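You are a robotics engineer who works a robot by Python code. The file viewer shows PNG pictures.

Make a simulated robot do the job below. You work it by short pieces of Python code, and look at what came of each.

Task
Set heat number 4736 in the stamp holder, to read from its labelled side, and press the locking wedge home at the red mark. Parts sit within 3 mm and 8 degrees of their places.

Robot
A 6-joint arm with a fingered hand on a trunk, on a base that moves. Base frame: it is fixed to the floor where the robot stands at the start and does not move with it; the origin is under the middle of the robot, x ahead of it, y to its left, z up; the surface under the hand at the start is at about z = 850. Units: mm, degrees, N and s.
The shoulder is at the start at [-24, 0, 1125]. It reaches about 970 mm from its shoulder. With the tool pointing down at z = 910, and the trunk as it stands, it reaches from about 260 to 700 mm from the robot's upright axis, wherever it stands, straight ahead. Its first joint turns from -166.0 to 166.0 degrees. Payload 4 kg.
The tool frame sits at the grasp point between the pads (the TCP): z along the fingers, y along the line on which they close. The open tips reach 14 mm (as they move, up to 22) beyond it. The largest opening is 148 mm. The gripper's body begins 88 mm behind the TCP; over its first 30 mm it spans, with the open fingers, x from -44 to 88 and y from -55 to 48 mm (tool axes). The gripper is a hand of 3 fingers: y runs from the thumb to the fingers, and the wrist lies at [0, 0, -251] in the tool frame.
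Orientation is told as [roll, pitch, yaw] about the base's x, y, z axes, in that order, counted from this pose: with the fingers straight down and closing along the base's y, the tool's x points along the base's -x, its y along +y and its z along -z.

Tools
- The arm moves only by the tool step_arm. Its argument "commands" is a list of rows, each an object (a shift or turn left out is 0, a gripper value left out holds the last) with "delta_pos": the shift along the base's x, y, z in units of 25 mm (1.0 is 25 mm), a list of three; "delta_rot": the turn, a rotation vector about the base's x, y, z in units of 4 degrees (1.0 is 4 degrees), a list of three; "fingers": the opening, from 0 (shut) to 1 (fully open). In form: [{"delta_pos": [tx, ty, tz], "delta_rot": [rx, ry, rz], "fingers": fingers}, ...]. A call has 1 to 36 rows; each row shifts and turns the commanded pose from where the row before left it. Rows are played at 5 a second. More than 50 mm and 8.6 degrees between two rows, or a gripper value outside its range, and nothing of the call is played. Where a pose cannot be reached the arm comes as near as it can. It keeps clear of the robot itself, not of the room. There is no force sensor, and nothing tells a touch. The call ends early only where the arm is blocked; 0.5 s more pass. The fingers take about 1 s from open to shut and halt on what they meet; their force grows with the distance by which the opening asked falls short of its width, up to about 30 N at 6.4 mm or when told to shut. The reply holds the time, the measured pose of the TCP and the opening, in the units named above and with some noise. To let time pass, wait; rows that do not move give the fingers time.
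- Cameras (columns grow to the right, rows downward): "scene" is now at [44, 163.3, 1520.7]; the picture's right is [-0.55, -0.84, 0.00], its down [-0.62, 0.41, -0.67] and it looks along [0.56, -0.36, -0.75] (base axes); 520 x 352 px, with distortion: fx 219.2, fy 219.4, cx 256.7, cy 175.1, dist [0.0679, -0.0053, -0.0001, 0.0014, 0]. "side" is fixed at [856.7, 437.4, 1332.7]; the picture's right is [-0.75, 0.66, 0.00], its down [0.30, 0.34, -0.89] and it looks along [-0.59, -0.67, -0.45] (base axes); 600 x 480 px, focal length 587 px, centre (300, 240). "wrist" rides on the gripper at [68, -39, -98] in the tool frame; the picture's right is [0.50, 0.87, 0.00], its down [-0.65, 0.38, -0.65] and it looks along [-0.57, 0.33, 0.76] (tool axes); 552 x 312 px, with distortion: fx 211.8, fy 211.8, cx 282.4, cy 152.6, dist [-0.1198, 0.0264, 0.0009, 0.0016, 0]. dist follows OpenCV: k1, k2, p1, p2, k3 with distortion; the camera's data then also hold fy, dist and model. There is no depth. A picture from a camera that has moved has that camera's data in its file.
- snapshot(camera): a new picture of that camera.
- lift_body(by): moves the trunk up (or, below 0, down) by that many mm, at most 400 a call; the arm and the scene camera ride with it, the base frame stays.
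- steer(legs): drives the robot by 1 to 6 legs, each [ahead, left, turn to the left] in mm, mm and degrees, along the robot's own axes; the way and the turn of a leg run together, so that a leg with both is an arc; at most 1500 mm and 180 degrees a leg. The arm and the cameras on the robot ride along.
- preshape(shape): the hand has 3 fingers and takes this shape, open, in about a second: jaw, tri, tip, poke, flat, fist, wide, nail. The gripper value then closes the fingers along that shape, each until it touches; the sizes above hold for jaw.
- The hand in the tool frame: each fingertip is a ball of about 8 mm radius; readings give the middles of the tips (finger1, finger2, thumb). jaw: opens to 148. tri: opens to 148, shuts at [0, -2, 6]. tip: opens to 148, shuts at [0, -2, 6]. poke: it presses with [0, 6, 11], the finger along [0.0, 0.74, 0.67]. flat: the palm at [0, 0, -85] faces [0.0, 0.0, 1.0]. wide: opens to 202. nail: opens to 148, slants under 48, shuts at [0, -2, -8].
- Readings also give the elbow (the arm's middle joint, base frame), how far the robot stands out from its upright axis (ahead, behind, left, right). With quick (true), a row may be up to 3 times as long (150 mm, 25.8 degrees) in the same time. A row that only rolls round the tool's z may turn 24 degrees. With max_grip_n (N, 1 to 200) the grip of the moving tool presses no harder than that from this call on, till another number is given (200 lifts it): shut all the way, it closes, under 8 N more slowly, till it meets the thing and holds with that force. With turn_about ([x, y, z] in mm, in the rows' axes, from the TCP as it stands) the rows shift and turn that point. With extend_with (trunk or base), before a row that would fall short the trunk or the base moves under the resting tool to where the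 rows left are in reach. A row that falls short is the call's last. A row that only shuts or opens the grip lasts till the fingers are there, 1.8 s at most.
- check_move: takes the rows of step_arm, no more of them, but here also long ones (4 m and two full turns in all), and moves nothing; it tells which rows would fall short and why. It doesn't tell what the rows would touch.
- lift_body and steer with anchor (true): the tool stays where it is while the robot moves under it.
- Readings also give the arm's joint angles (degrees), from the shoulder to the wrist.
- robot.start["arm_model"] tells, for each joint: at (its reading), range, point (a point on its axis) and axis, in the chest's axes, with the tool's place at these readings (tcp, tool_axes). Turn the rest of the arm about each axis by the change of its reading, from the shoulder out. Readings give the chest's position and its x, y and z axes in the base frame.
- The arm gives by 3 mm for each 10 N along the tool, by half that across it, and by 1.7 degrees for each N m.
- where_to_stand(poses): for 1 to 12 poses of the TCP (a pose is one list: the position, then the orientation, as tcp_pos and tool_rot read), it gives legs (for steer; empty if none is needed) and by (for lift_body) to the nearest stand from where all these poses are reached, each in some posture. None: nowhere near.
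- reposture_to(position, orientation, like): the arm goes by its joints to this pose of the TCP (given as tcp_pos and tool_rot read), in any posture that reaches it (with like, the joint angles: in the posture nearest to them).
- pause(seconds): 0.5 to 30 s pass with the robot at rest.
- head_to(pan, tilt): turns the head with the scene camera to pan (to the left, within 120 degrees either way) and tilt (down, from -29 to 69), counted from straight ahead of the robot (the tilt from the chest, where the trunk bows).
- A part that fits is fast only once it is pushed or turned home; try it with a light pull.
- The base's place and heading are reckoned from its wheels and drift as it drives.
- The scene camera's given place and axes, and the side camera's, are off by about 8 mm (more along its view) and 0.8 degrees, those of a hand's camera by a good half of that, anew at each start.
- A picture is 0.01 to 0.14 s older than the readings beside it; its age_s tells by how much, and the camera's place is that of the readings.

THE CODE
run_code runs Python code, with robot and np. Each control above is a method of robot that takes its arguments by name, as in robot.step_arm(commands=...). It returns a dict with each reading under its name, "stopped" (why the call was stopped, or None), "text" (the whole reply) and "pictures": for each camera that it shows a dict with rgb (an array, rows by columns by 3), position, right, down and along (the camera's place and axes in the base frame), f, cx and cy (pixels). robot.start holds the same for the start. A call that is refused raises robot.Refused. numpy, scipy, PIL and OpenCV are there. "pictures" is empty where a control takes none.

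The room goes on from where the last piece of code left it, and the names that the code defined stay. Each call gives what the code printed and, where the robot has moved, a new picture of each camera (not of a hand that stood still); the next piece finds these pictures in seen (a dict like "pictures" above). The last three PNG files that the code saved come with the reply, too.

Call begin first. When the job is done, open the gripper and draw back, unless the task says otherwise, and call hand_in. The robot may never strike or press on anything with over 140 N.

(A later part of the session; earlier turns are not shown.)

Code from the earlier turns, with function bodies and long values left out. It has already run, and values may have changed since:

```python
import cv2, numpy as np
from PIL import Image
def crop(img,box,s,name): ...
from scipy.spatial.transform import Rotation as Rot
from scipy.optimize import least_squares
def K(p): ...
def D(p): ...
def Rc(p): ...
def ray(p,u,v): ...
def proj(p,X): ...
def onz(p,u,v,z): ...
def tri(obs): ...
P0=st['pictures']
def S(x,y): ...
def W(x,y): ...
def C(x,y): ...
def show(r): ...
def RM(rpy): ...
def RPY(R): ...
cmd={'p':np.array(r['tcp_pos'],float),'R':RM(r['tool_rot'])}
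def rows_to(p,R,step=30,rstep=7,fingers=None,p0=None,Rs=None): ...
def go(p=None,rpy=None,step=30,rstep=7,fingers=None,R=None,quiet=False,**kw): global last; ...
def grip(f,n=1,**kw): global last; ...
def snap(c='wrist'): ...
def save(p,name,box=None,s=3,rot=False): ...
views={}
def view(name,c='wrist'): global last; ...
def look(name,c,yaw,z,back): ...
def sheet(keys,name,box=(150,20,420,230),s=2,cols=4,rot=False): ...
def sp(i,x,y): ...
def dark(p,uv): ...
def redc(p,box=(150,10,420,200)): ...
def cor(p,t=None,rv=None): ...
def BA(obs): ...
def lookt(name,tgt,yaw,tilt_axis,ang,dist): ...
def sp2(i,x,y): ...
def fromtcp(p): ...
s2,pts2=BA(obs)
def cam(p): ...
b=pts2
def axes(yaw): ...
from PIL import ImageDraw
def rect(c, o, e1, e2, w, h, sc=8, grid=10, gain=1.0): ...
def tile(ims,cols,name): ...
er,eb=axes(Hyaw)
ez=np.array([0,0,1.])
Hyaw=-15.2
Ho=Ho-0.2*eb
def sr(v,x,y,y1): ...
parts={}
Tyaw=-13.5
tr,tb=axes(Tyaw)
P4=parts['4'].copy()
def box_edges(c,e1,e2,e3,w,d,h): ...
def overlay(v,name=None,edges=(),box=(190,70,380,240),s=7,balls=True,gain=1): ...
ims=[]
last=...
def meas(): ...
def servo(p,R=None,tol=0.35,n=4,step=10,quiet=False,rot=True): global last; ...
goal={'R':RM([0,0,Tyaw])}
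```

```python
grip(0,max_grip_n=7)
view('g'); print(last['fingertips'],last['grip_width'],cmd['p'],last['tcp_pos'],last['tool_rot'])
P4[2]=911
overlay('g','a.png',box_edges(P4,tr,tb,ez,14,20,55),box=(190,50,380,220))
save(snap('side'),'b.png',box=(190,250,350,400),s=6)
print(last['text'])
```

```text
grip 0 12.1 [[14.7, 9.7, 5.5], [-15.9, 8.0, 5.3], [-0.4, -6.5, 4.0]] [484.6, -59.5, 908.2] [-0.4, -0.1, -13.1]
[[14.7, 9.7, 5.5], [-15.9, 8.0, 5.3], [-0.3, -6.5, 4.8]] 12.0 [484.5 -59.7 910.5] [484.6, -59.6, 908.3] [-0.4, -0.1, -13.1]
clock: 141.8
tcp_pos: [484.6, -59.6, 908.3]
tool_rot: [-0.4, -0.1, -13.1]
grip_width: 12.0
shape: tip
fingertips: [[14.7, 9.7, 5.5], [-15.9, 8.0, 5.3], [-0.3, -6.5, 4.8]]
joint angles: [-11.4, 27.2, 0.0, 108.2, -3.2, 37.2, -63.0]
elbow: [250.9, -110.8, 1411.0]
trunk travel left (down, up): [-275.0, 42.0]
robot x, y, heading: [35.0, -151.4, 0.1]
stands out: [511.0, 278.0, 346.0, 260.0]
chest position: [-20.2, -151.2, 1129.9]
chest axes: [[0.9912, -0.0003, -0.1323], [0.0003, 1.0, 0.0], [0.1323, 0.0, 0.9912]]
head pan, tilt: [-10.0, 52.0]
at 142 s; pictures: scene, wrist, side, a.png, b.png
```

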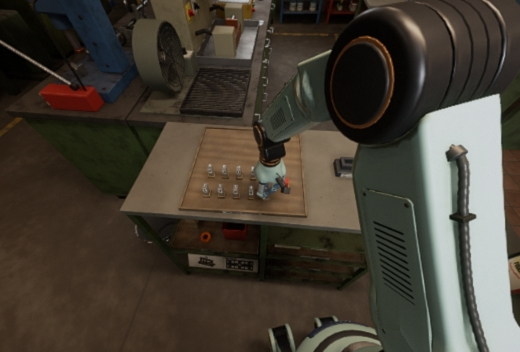

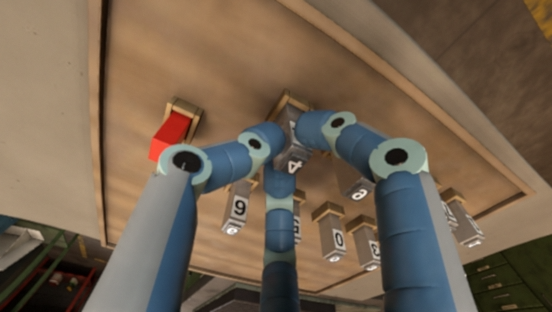

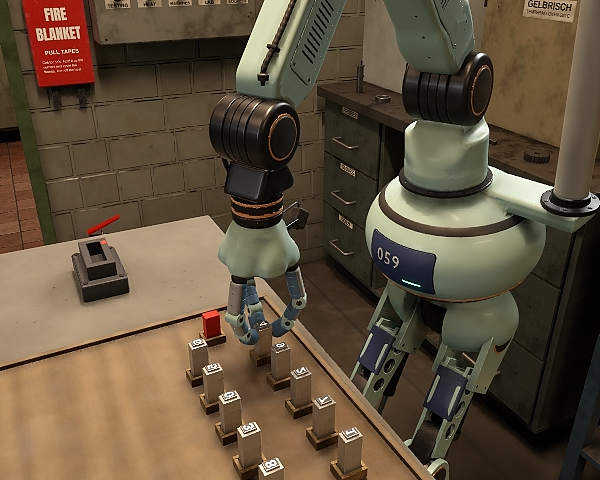

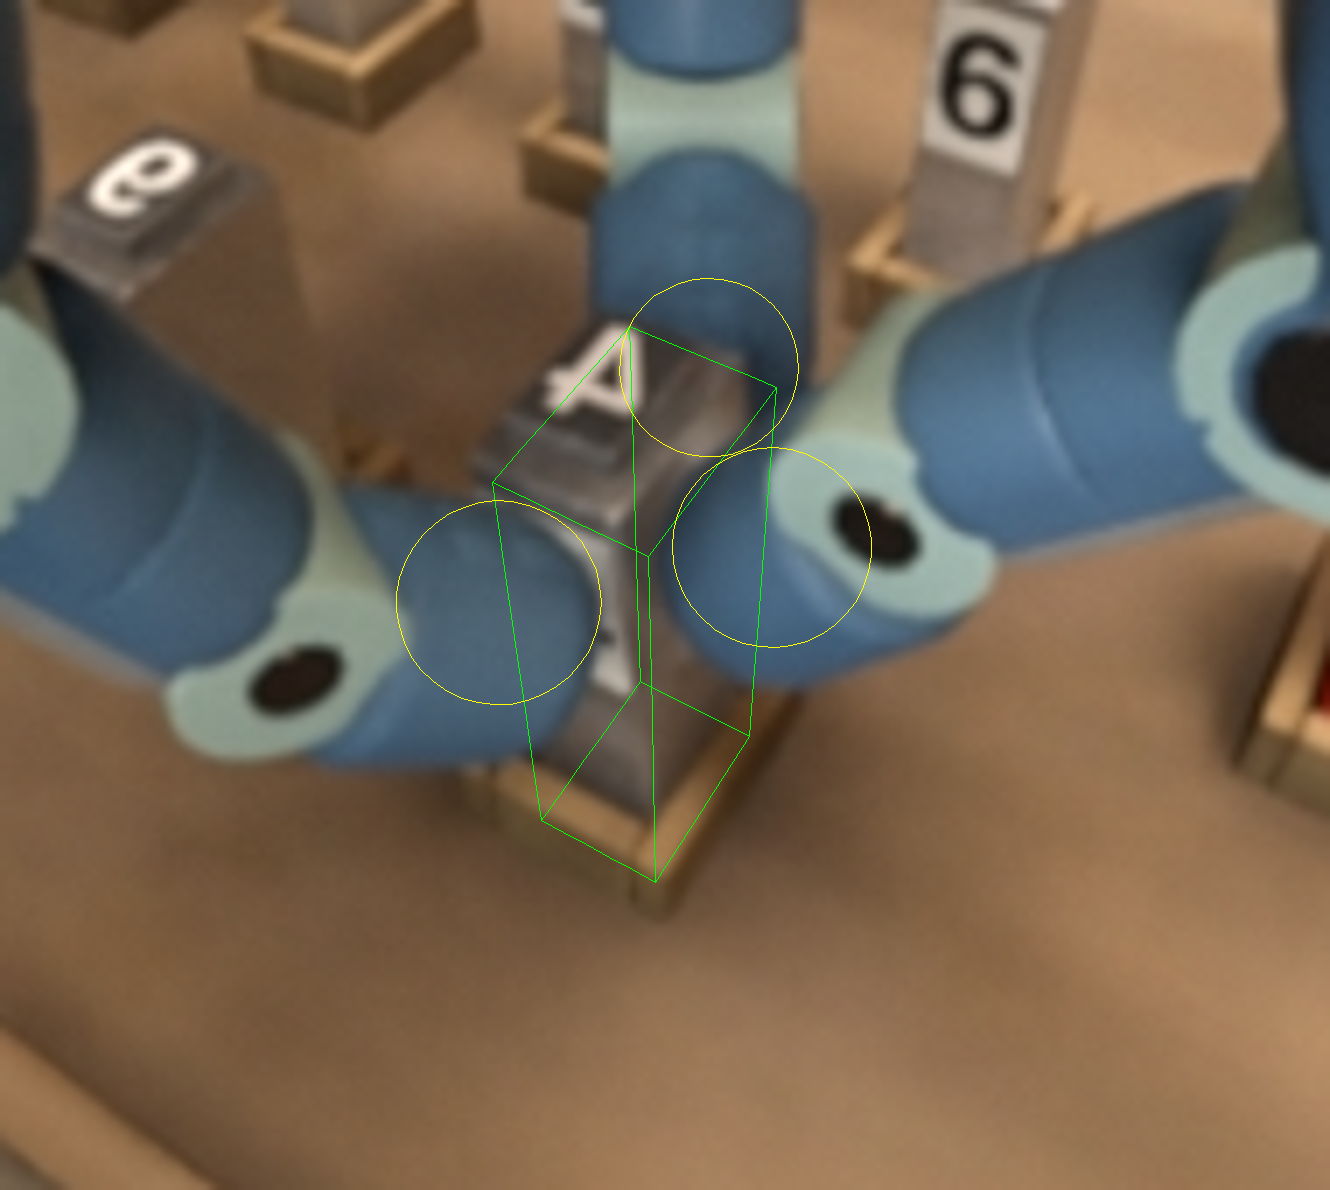

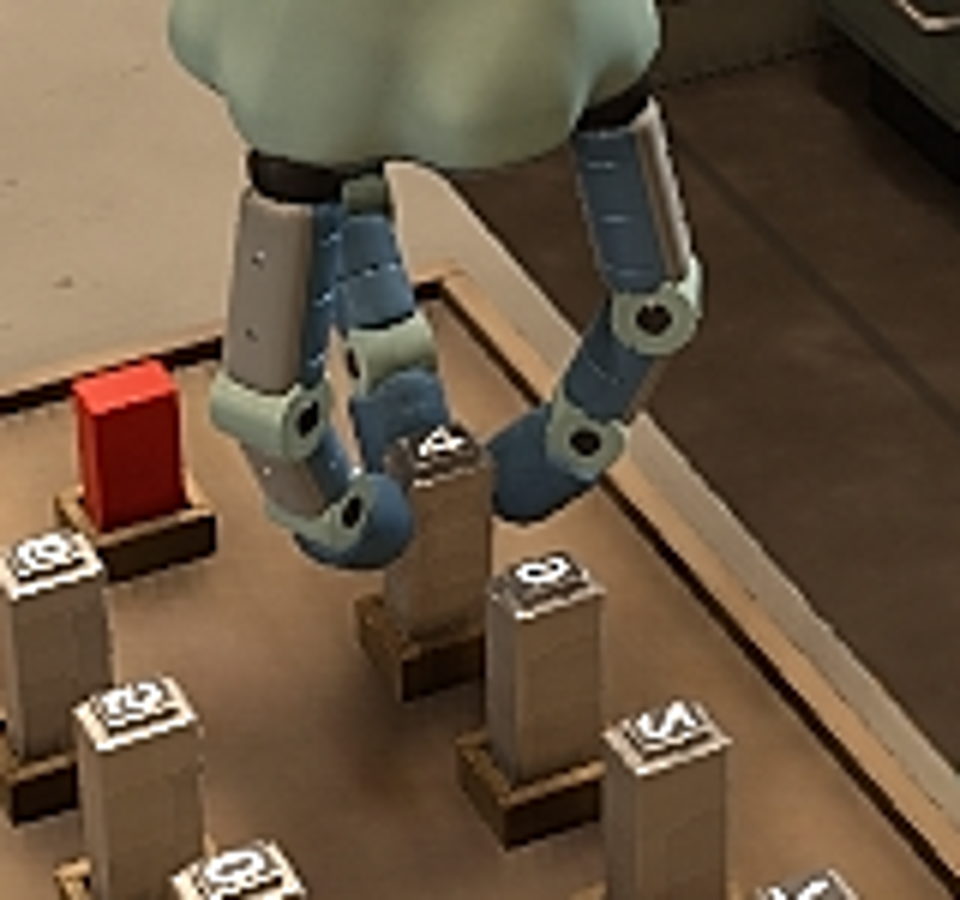

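```python
go(cmd['p']+ez*20,step=4)
view('g'); print(last['fingertips'],last['grip_width'])
go(cmd['p']+ez*55,step=10)
view('g2'); print(last['fingertips'],last['grip_width'])
def held_edges(v,c,rv=(0,0,0),h=56,w=14,d=20):
    # c: top centre in tool frame; rv: turn (deg) about tool axes around the top centre
    p=views[v] if isinstance(v,str) else v; Rt=RM(p['rpy']); Q=Rt@Rot.from_rotvec(rv,degrees=True).as_matrix()
    return box_edges(p['tcp']+Rt@np.array(c,float),-Q[:,1],-Q[:,0],-Q[:,2],w,d,h)
overlay('g2','a.png',held_edges('g2',[0,7.5,-3]),box=(240,80,340,190),s=10,balls=False,gain=1.3)
save(snap('side'),'b.png',box=(190,220,350,370),s=6)
```

```text
cmd [484.5 -59.7 930.5] [ -0.3  -0.1 -13.3] meas [484.2, -60.5, 930.0] [-0.4, -0.1, -13.1] grip 12.1
[[15.2, 8.7, 5.7], [-15.6, 9.7, 5.3], [-0.3, -6.5, 4.8]] 12.0
cmd [484.5 -59.7 985.5] [ -0.3  -0.1 -13.3] meas [483.6, -60.1, 984.1] [-0.4, -0.1, -13.1] grip 11.6
[[15.2, 8.7, 5.7], [-15.6, 9.7, 5.3], [-0.3, -6.5, 4.8]] 11.6
at 146 s; pictures: scene, wrist, side, a.png, b.png
```

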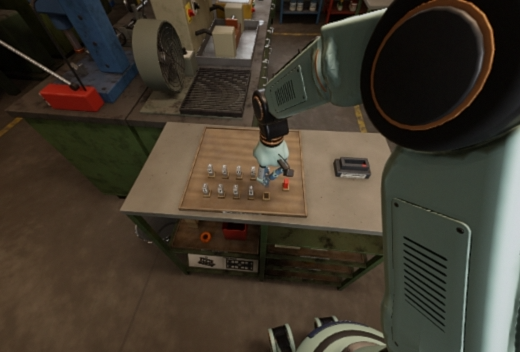

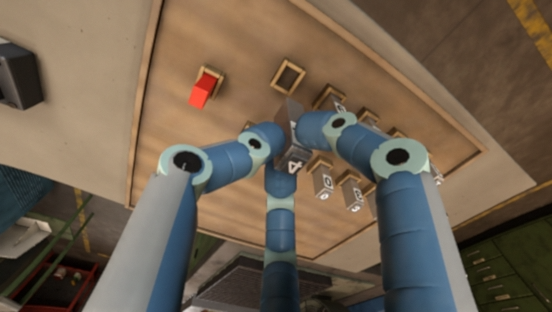

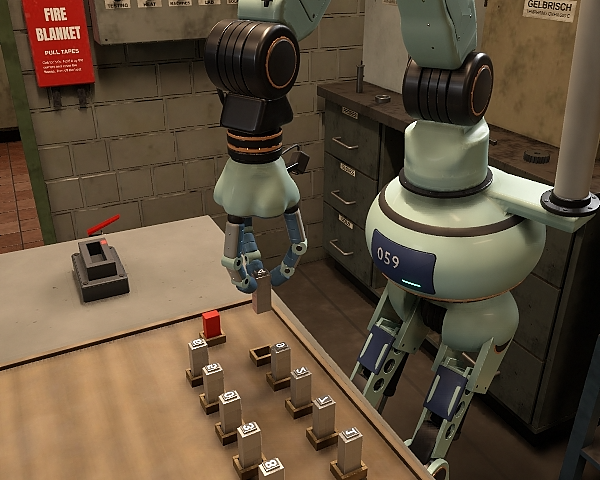

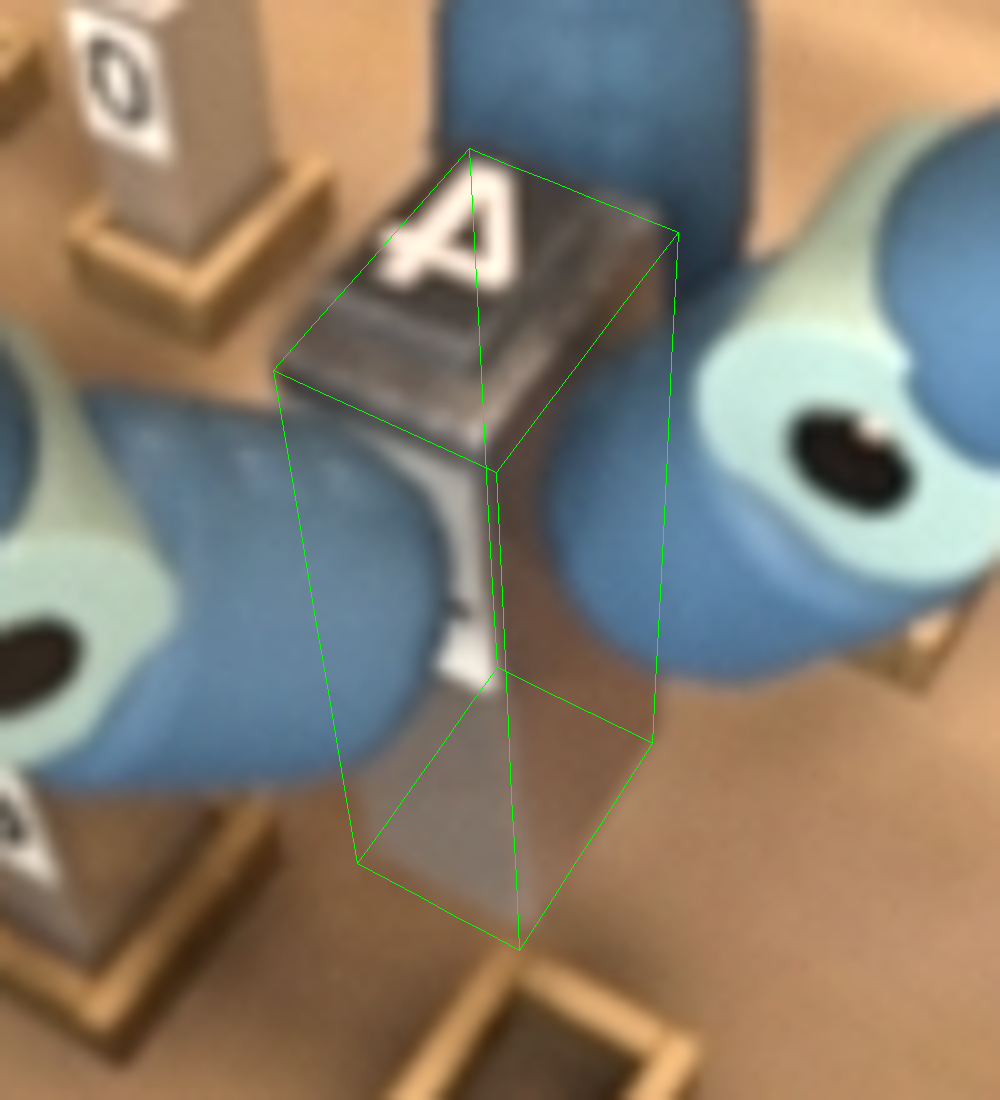

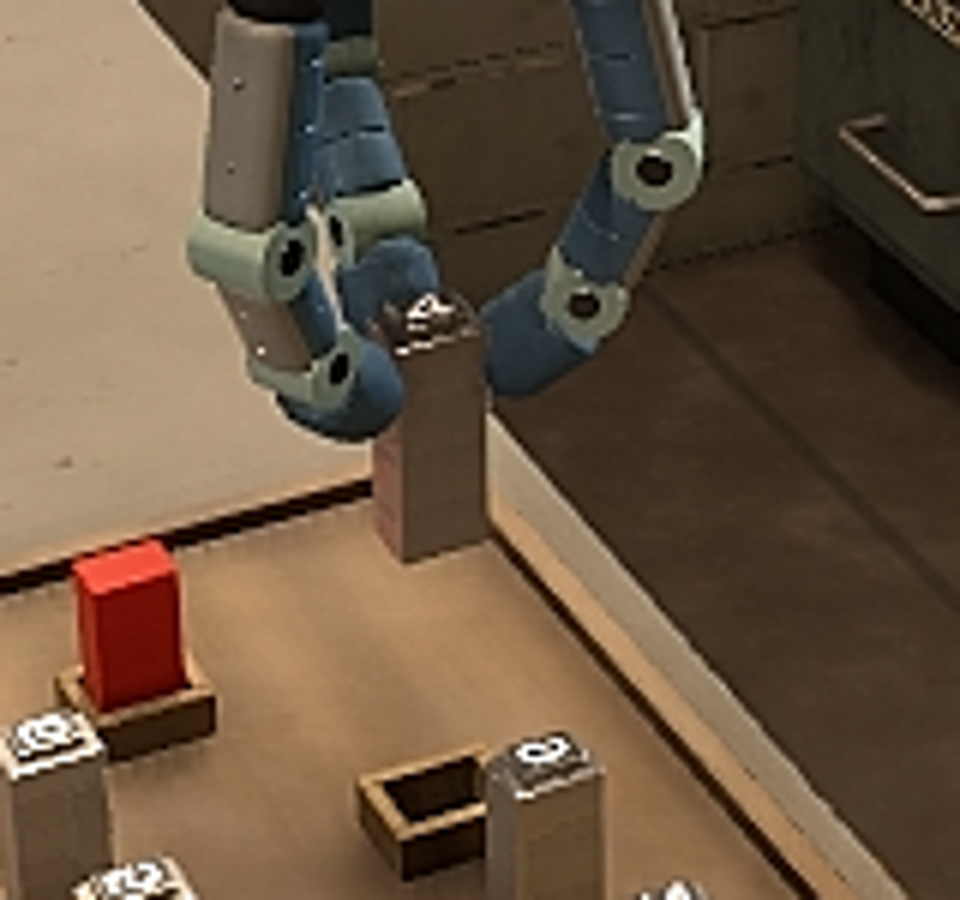

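```python
go([520,-260,990],[0,0,Hyaw],step=20)
view('k1'); views['k1s']=snap('side')
go(Ho+er*(-20)+ez*72,step=15)
view('k2'); views['k2s']=snap('side')
print(last['fingertips'])
def slot_edges(): return box_edges(Ho,er,eb,ez,71.6,21.2,24)[:4]
a=overlay('k1',None,(),box=(255,85,330,185),s=10,balls=False,gain=1.3)
b_=overlay('k2',None,slot_edges(),box=(255,85,330,185),s=10,balls=False,gain=1.6)
tile([a,b_],2,'a.png')
save(views['k2s'],'b.png',box=(50,190,160,310),s=8)
```

```text
cmd [ 520. -260.  990.] [  0.    0.  -15.2] meas [518.6, -259.7, 989.0] [0.1, 0.1, -15.0] grip 12.0
cmd [ 559.5 -375.2  976.6] [  0.    0.  -15.2] meas [557.4, -375.1, 974.9] [0.1, 0.1, -15.0] grip 12.0
[[15.2, 8.7, 5.7], [-15.6, 9.7, 5.3], [-0.3, -6.5, 4.8]]
at 152 s; pictures: scene, wrist, side, a.png, b.png
```

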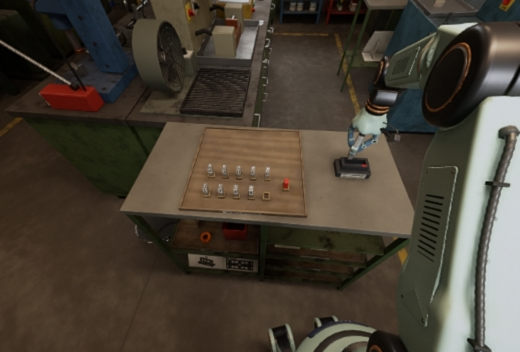

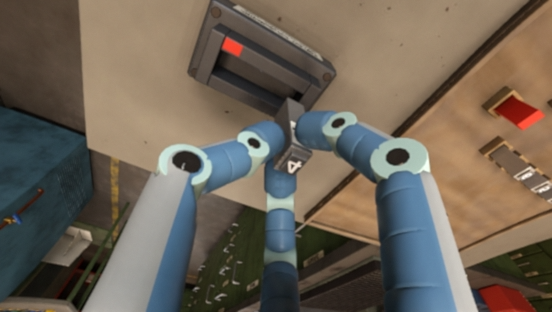

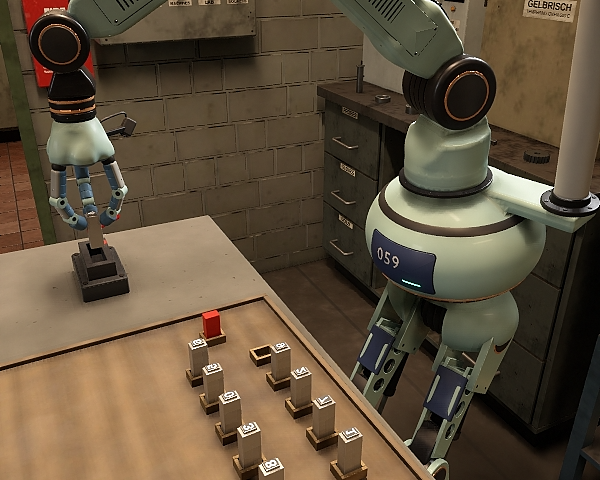

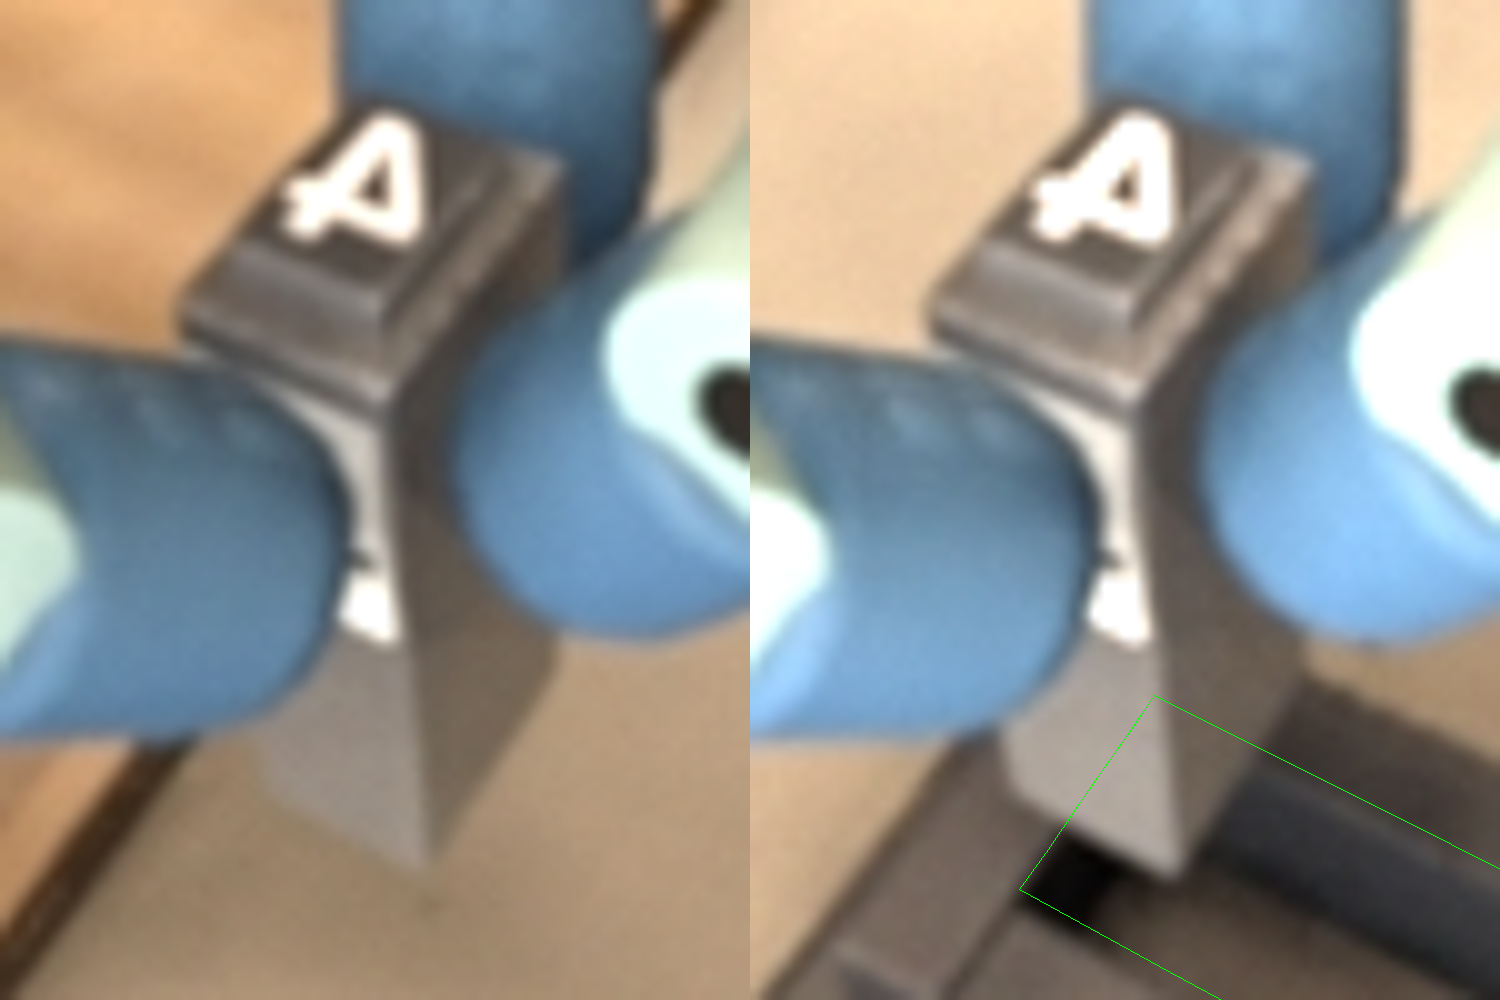

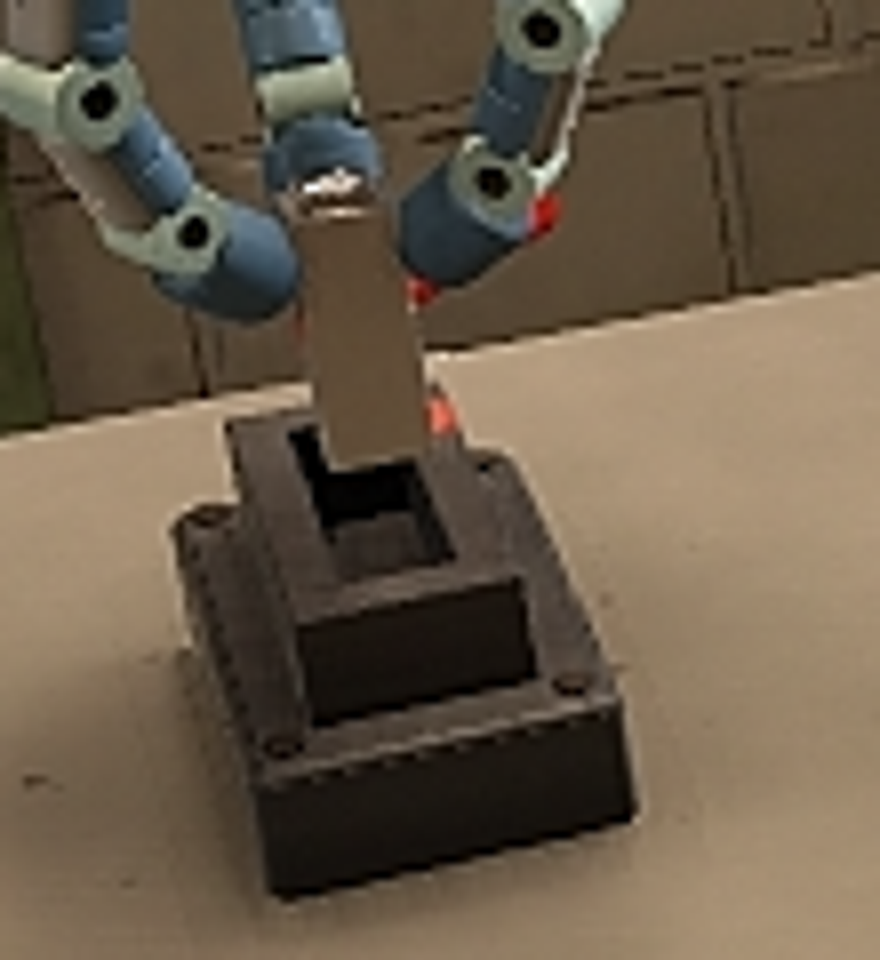

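```python
def sb(x,y,box=(50,190),s=8): return np.array([box[0]+(x+.5)/s-.5,box[1]+(y+.5)/s-.5])
def Hp(x,y,z=904.6): q=Ho+er*x+eb*y; q=q.copy(); q[2]=z; return q
sp_=[(Hp(46,20.7),sb(222,420)),(Hp(-46,20.7),sb(297,622)),(Hp(-46,-20.7),sb(522,578)),(Hp(35.8,10.6),sb(287,428)),(Hp(-35.8,-10.6),sb(457,560)),
(b['bBR'],sb(208,515)),(b['bBL'],sb(283,746)),(b['bFL'],sb(573,684)),
(parts['w'],np.array(S(603,335)[1:])),(np.r_[parts['4'][:2],913.5],np.array(S(810,375)[1:])),(np.r_[parts['7'][:2],913.5],np.array(S(1057,682)[1:])),(np.r_[parts['3'][:2],914.5],np.array(S(756,790)[1:])),(np.r_[parts['6'][:2],914],np.array(S(550,452)[1:]))]
def fs(x):
    c=cor(P0['side'],x[:3],x[3:]); return np.concatenate([(proj(c,X)[0]-uv)*(1 if i<8 else .4) for i,(X,uv) in enumerate(sp_)]+[x[:3]/25,x[3:]/3])
ss=least_squares(fs,np.zeros(6)); print(ss.x,np.round(ss.fun[:-6].reshape(-1,2),2).tolist())
def scam(p): return cor(p,ss.x[:3],ss.x[3:])
def soverlay(p,name=None,edges=(),box=(60,200,140,290),s=10,gain=1.5):
    c=scam(p); a=np.clip(p['rgb'].astype(float)*gain,0,255).astype(np.uint8)
    im=Image.fromarray(a).crop(box); im=im.resize((im.width*s,im.height*s),Image.BICUBIC); d=ImageDraw.Draw(im)
    for a_,b_ in edges:
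        q=(proj(c,[a_,b_])-box[:2]+.5)*s-.5; d.line([tuple(x) for x in q],fill=(0,255,0),width=1)
    if name: im.save(name)
    return np.array(im)
CORN={'tFL':(-1,-1,0),'tFR':(1,-1,0),'tBR':(1,1,0),'tBL':(-1,1,0),'bFL':(-1,-1,1),'bFR':(1,-1,1),'bBR':(1,1,1),'bBL':(-1,1,1)}
def corner(p,x,k):
    Rt=RM(p['rpy']); Q=Rt@Rot.from_rotvec(x[3:6],degrees=True).as_matrix(); sx,sy,sz=k if not isinstance(k,str) else CORN[k]
    return p['tcp']+Rt@x[:3]-Q[:,1]*sx*x[6]/2-Q[:,0]*sy*x[7]/2+Q[:,2]*sz*x[8]
def fit_held(v,pts,box=(255,85,330,185),s=10,prior=(0,7.5,-2.7,0,0,0,14,20,55),sd=(1,3,0.7,5,1.5,5,.4,.3,2),side=None):
    p=views[v]; c=cam(p); prior=np.array(prior,float); sd=np.array(sd,float)
    uv={k:np.array([box[2]-(x+.5)/s-.5,box[3]-(y+.5)/s-.5]) for k,(x,y) in pts.items()}
    def f(x):
        r=[(proj(c,corner(p,x,k))[0]-u)/0.4 for k,u in uv.items()]
        if side: r+=[(proj(scam(views[v+'s']),corner(p,x,k))[0]-u)/0.4 for k,u in side.items()]
        return np.concatenate(r+[(x-prior)/sd])
    q=least_squares(f,prior); print('pose',np.round(q.x,2).tolist(),'res px',np.round(q.fun[:-9]*.4,1).tolist()); return q.x
pts={'tFL':(175,312),'tFR':(385,402),'tBR':(567,160),'bFL':(262,797),'bFR':(430,882),'bBR':(560,668)}
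x4=fit_held('k2',pts)
x4s=fit_held('k2',pts,side={'bBL':sb(330,472),'bFL':sb(427,455)})
def hedges(v,x): return held_edges(v,x[:3],x[3:6],h=x[8],w=x[6],d=x[7])
def rel(X): d=X-Ho; return np.array([d@er,d@eb,d[2]])
for x in (x4,x4s): print('bottom in slot frame',rel(corner(views['k2'],x,(0,0,1))),'top',rel(corner(views['k2'],x,(0,0,0))))
soverlay(views['k2s'],'b.png',hedges('k2',x4)+slot_edges())
overlay('k2','a.png',hedges('k2',x4)+slot_edges(),box=(255,85,330,185),s=10,balls=False,gain=1.6);
```

```text
[ 1.6 -7.3 -0.7  0.1  0.1  0.2] [[0.71, 0.07], [-0.42, -0.28], [-0.46, -0.53], [-0.06, 0.41], [-0.25, 0.22], [0.38, -0.17], [-0.09, 0.18], [-0.07, -0.03], [0.13, 0.36], [-0.07, 0.18], [-0.11, -0.11], [0.33, -0.03], [0.3, -0.06]]
pose [-0.75, 8.37, -3.01, 1.32, 0.04, -0.86, 13.73, 20.17, 53.91] res px [0.5, 0.2, -0.3, -0.1, -0.0, -0.2, -0.4, -0.1, 0.2, 0.2, 0.1, -0.1]
pose [-0.3, 7.97, -3.59, 1.7, 0.09, -0.08, 13.5, 20.04, 52.54] res px [0.3, 0.2, -0.1, -0.0, -0.2, -0.4, -0.7, 0.3, 0.1, 0.6, -0.4, 0.3, 0.6, 0.7, 2.1, 0.2]
bottom in slot frame [-26.9  -1.4  19.4] top [-28.1  -1.4  73.3]
bottom in slot frame [-26.1  -1.9  21.4] top [-27.7  -1.9  73.9]
at 152 s; pictures: b.png, a.png
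```

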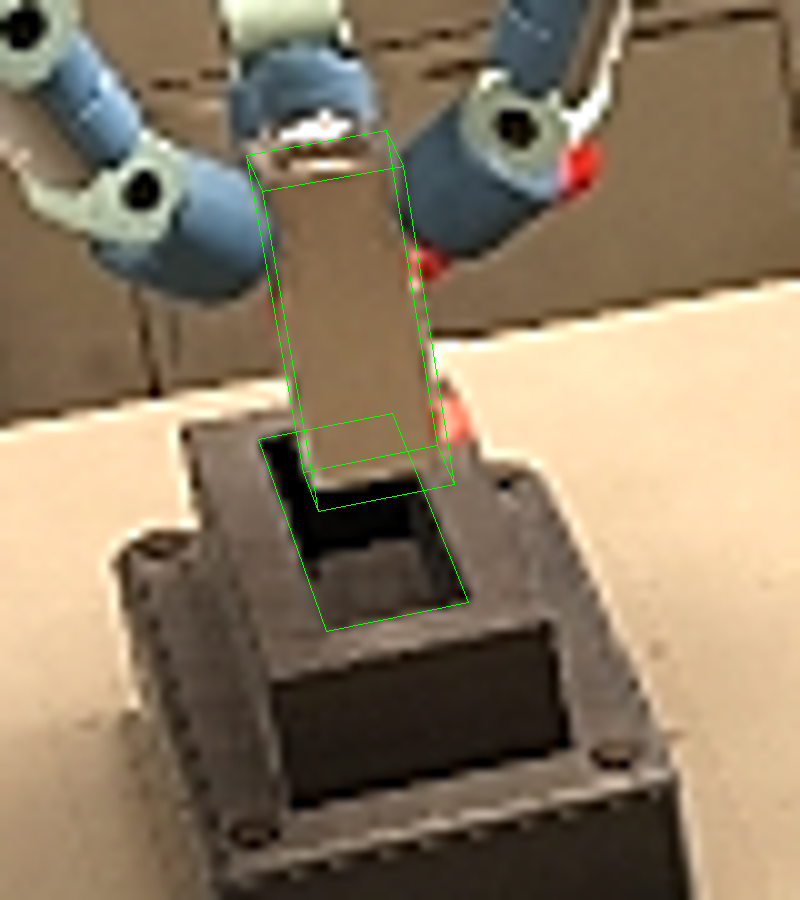

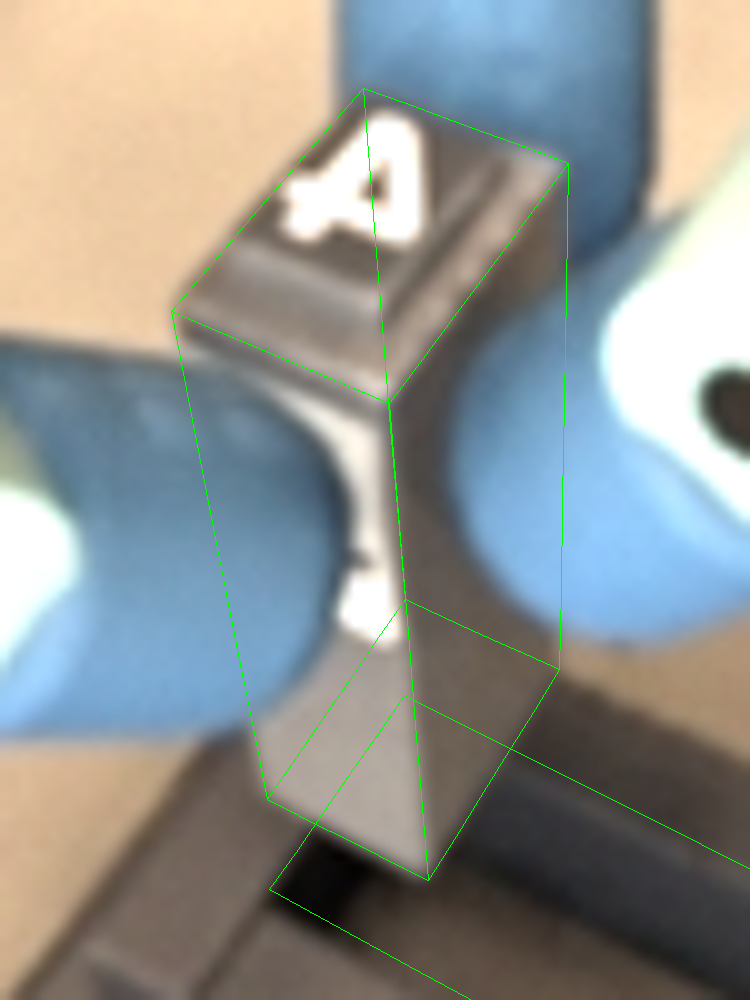

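```python
def hand_for(x,xs,ys,zb,lean=0):
    # hand pose for the held part's foot centre at slot coords (xs,ys), height zb above slot top; lean>0: top leans left
    Qd=Rot.from_rotvec(-eb*lean,degrees=True).as_matrix()@RM([0,0,Hyaw]); R=Qd@Rot.from_rotvec(x[3:6],degrees=True).as_matrix().T
    foot=Ho+er*xs+eb*ys+ez*zb; return foot-Qd[:,2]*x[8]-R@x[:3],R
def now(): return {'tcp':np.array(last['tcp_pos'],float),'rpy':np.array(last['tool_rot'],float)}
def state(x):
    p=now(); f=rel(corner(p,x,(0,0,1))); t=rel(corner(p,x,(0,0,0))); print('foot',f,'top',t,'rot',last['tool_rot'],'cmd-meas',rel(cmd['p'])-rel(p['tcp']),'grip',last['grip_width']); return f
def shift(dx=0,dy=0,dz=0,step=3,x=None):
    global last
    go(cmd['p']+er*dx+eb*dy+ez*dz,step=step,quiet=True); last=robot.pause(seconds=0.5)
    if x is not None: return state(x)
def align(x,xs,ys,zb,n=4,tol=(0.5,0.25,0.8),g=0.8):
    f=state(x)
    for i in range(n):
        e=np.array([xs,ys,zb])-f
        if (np.abs(e)<tol).all(): break
        e=np.where(np.abs(e)<np.array(tol)*.6,0,e)*g
        f=shift(*e,x=x)
    return f
xh=x4s.copy(); xh[:2]=(x4[:2]+x4s[:2])/2
p_,R_=hand_for(xh,-26,0,8); go(p_,R=R_,step=5); last=robot.pause(seconds=0.5)
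align(xh,-26,0,3)
def check(name,x,gain=1.6,extra=[]):
    view(name); views[name+'s']=snap('side')
    a=overlay(name,None,hedges(name,x)[4:8]+slot_edges()+extra,box=(245,80,330,180),s=10,balls=False,gain=gain)
    a2=overlay(name,None,(),box=(245,80,330,180),s=10,balls=False,gain=gain)
    tile([a,a2],2,'a.png')
    tile([soverlay(views[name+'s'],None,hedges(name,x)[:8]+slot_edges(),box=(65,205,130,285)),soverlay(views[name+'s'],None,(),box=(65,205,130,285))],2,'b.png')
check('k3',xh)
```

```text
cmd [ 558.5 -377.   961.3] [  1.7  -0.1 -15.3] meas [557.1, -377.3, 961.0] [1.8, -0.1, -15.0] grip 12.0
foot [-25.5  -1.3   7.8] top [-25.4  -1.3  60.3] rot [1.8, -0.1, -15.0] cmd-meas [-0.6  1.3  0.2] grip 12.0
foot [-25.3  -0.    2.3] top [-25.2  -0.   54.8] rot [1.8, -0.1, -15.0] cmd-meas [-1.2  1.   1.9] grip 12.0
foot [-27.3   0.9   1.8] top [-27.2   0.9  54.3] rot [1.8, -0.1, -15.0] cmd-meas [0.3 0.1 2.9] grip 12.0
foot [-24.5  -0.7   3.7] top [-24.4  -0.7  56.2] rot [1.8, -0.1, -15.0] cmd-meas [-1.5  1.1  2. ] grip 12.0
foot [-26.8  -0.6   3.2] top [-26.7  -0.6  55.7] rot [1.8, -0.1, -15.0] cmd-meas [-0.4  1.5  1.9] grip 12.0
at 158 s; pictures: scene, wrist, side, a.png, b.png
```

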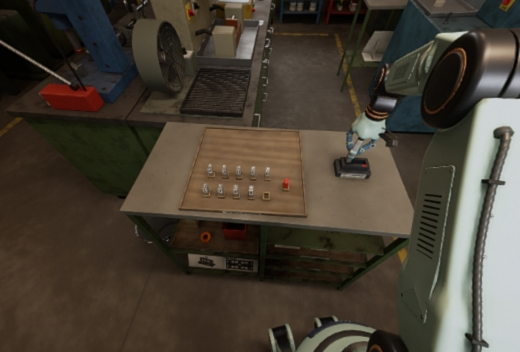

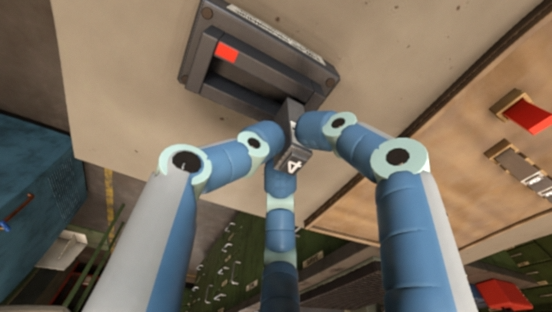

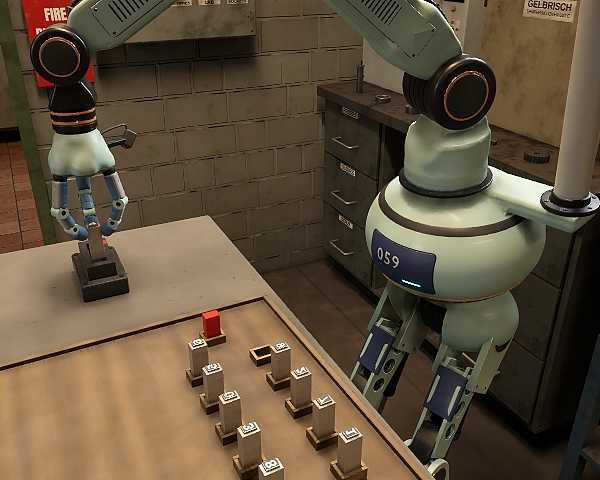

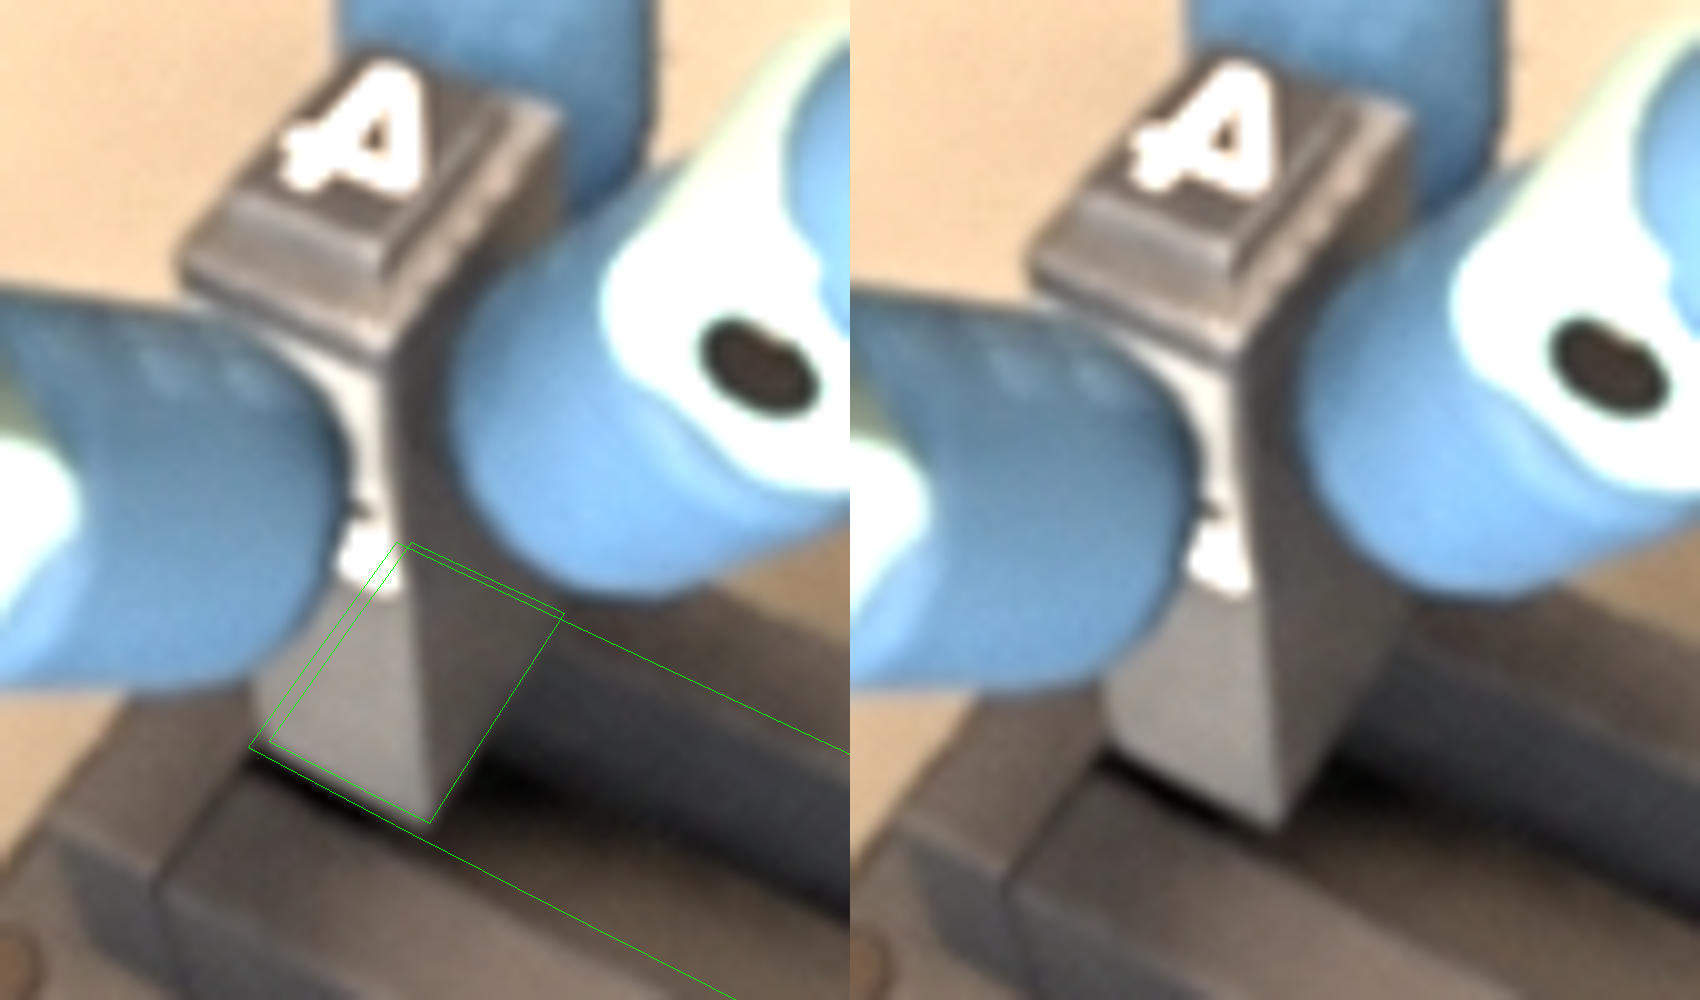

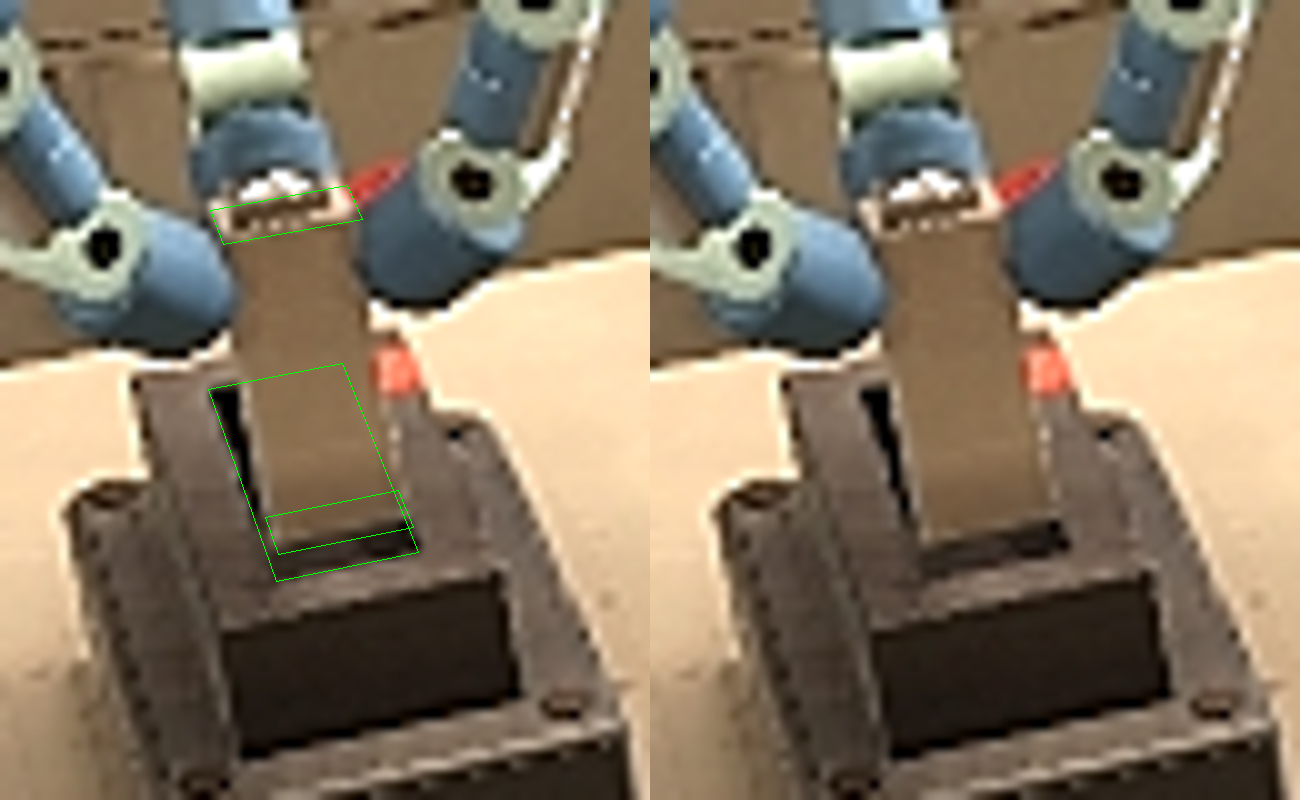

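```python
RED=np.array(pts2['red'])
def vis(v):
    # TCP correction (slot x,y) from the red mark, height taken as read
    p=views[v]; uv=redc(p,box=(150,5,330,175)); X=onz(cam(p),*uv,RED[2]); e=RED-X
    return e
def vstate(v,x):
    p=views[v]; e=vis(v); f=rel(corner(p,x,(0,0,1))+e); print(v,'vis corr',np.round([e@er,e@eb],2).tolist(),'foot',np.round(f,2).tolist(),'cmd',np.round(rel(cmd['p']),2).tolist(),'tcp vis',np.round(rel(p['tcp']+e),2).tolist()); return f
vstate('k2',xh); vstate('k3',xh)
shift(dz=-8,step=1.5,x=xh)
check('k4',xh); vstate('k4',xh)
```

```text
k2 vis corr [-0.17, 1.74] foot [-26.5, 0.02, 21.37] cmd [-19.05, 0.42, 53.82] tcp vis [-19.89, -0.4, 70.3]
k3 vis corr [-0.27, 1.87] foot [-26.97, 1.25, 3.2] cmd [-19.05, 0.42, 53.82] tcp vis [-18.82, 0.77, 51.9]
foot [-27.8   0.3  -5.3] top [-27.7   0.3  47.2] rot [1.8, -0.1, -15.0] cmd-meas [0.6 0.6 2.4] grip 12.0
k4 vis corr [0.35, 0.75] foot [-27.47, 1.18, -5.3] cmd [-19.05, 0.42, 45.82] tcp vis [-19.32, 0.7, 43.4]
at 161 s; pictures: scene, wrist, side, a.png, b.png
```

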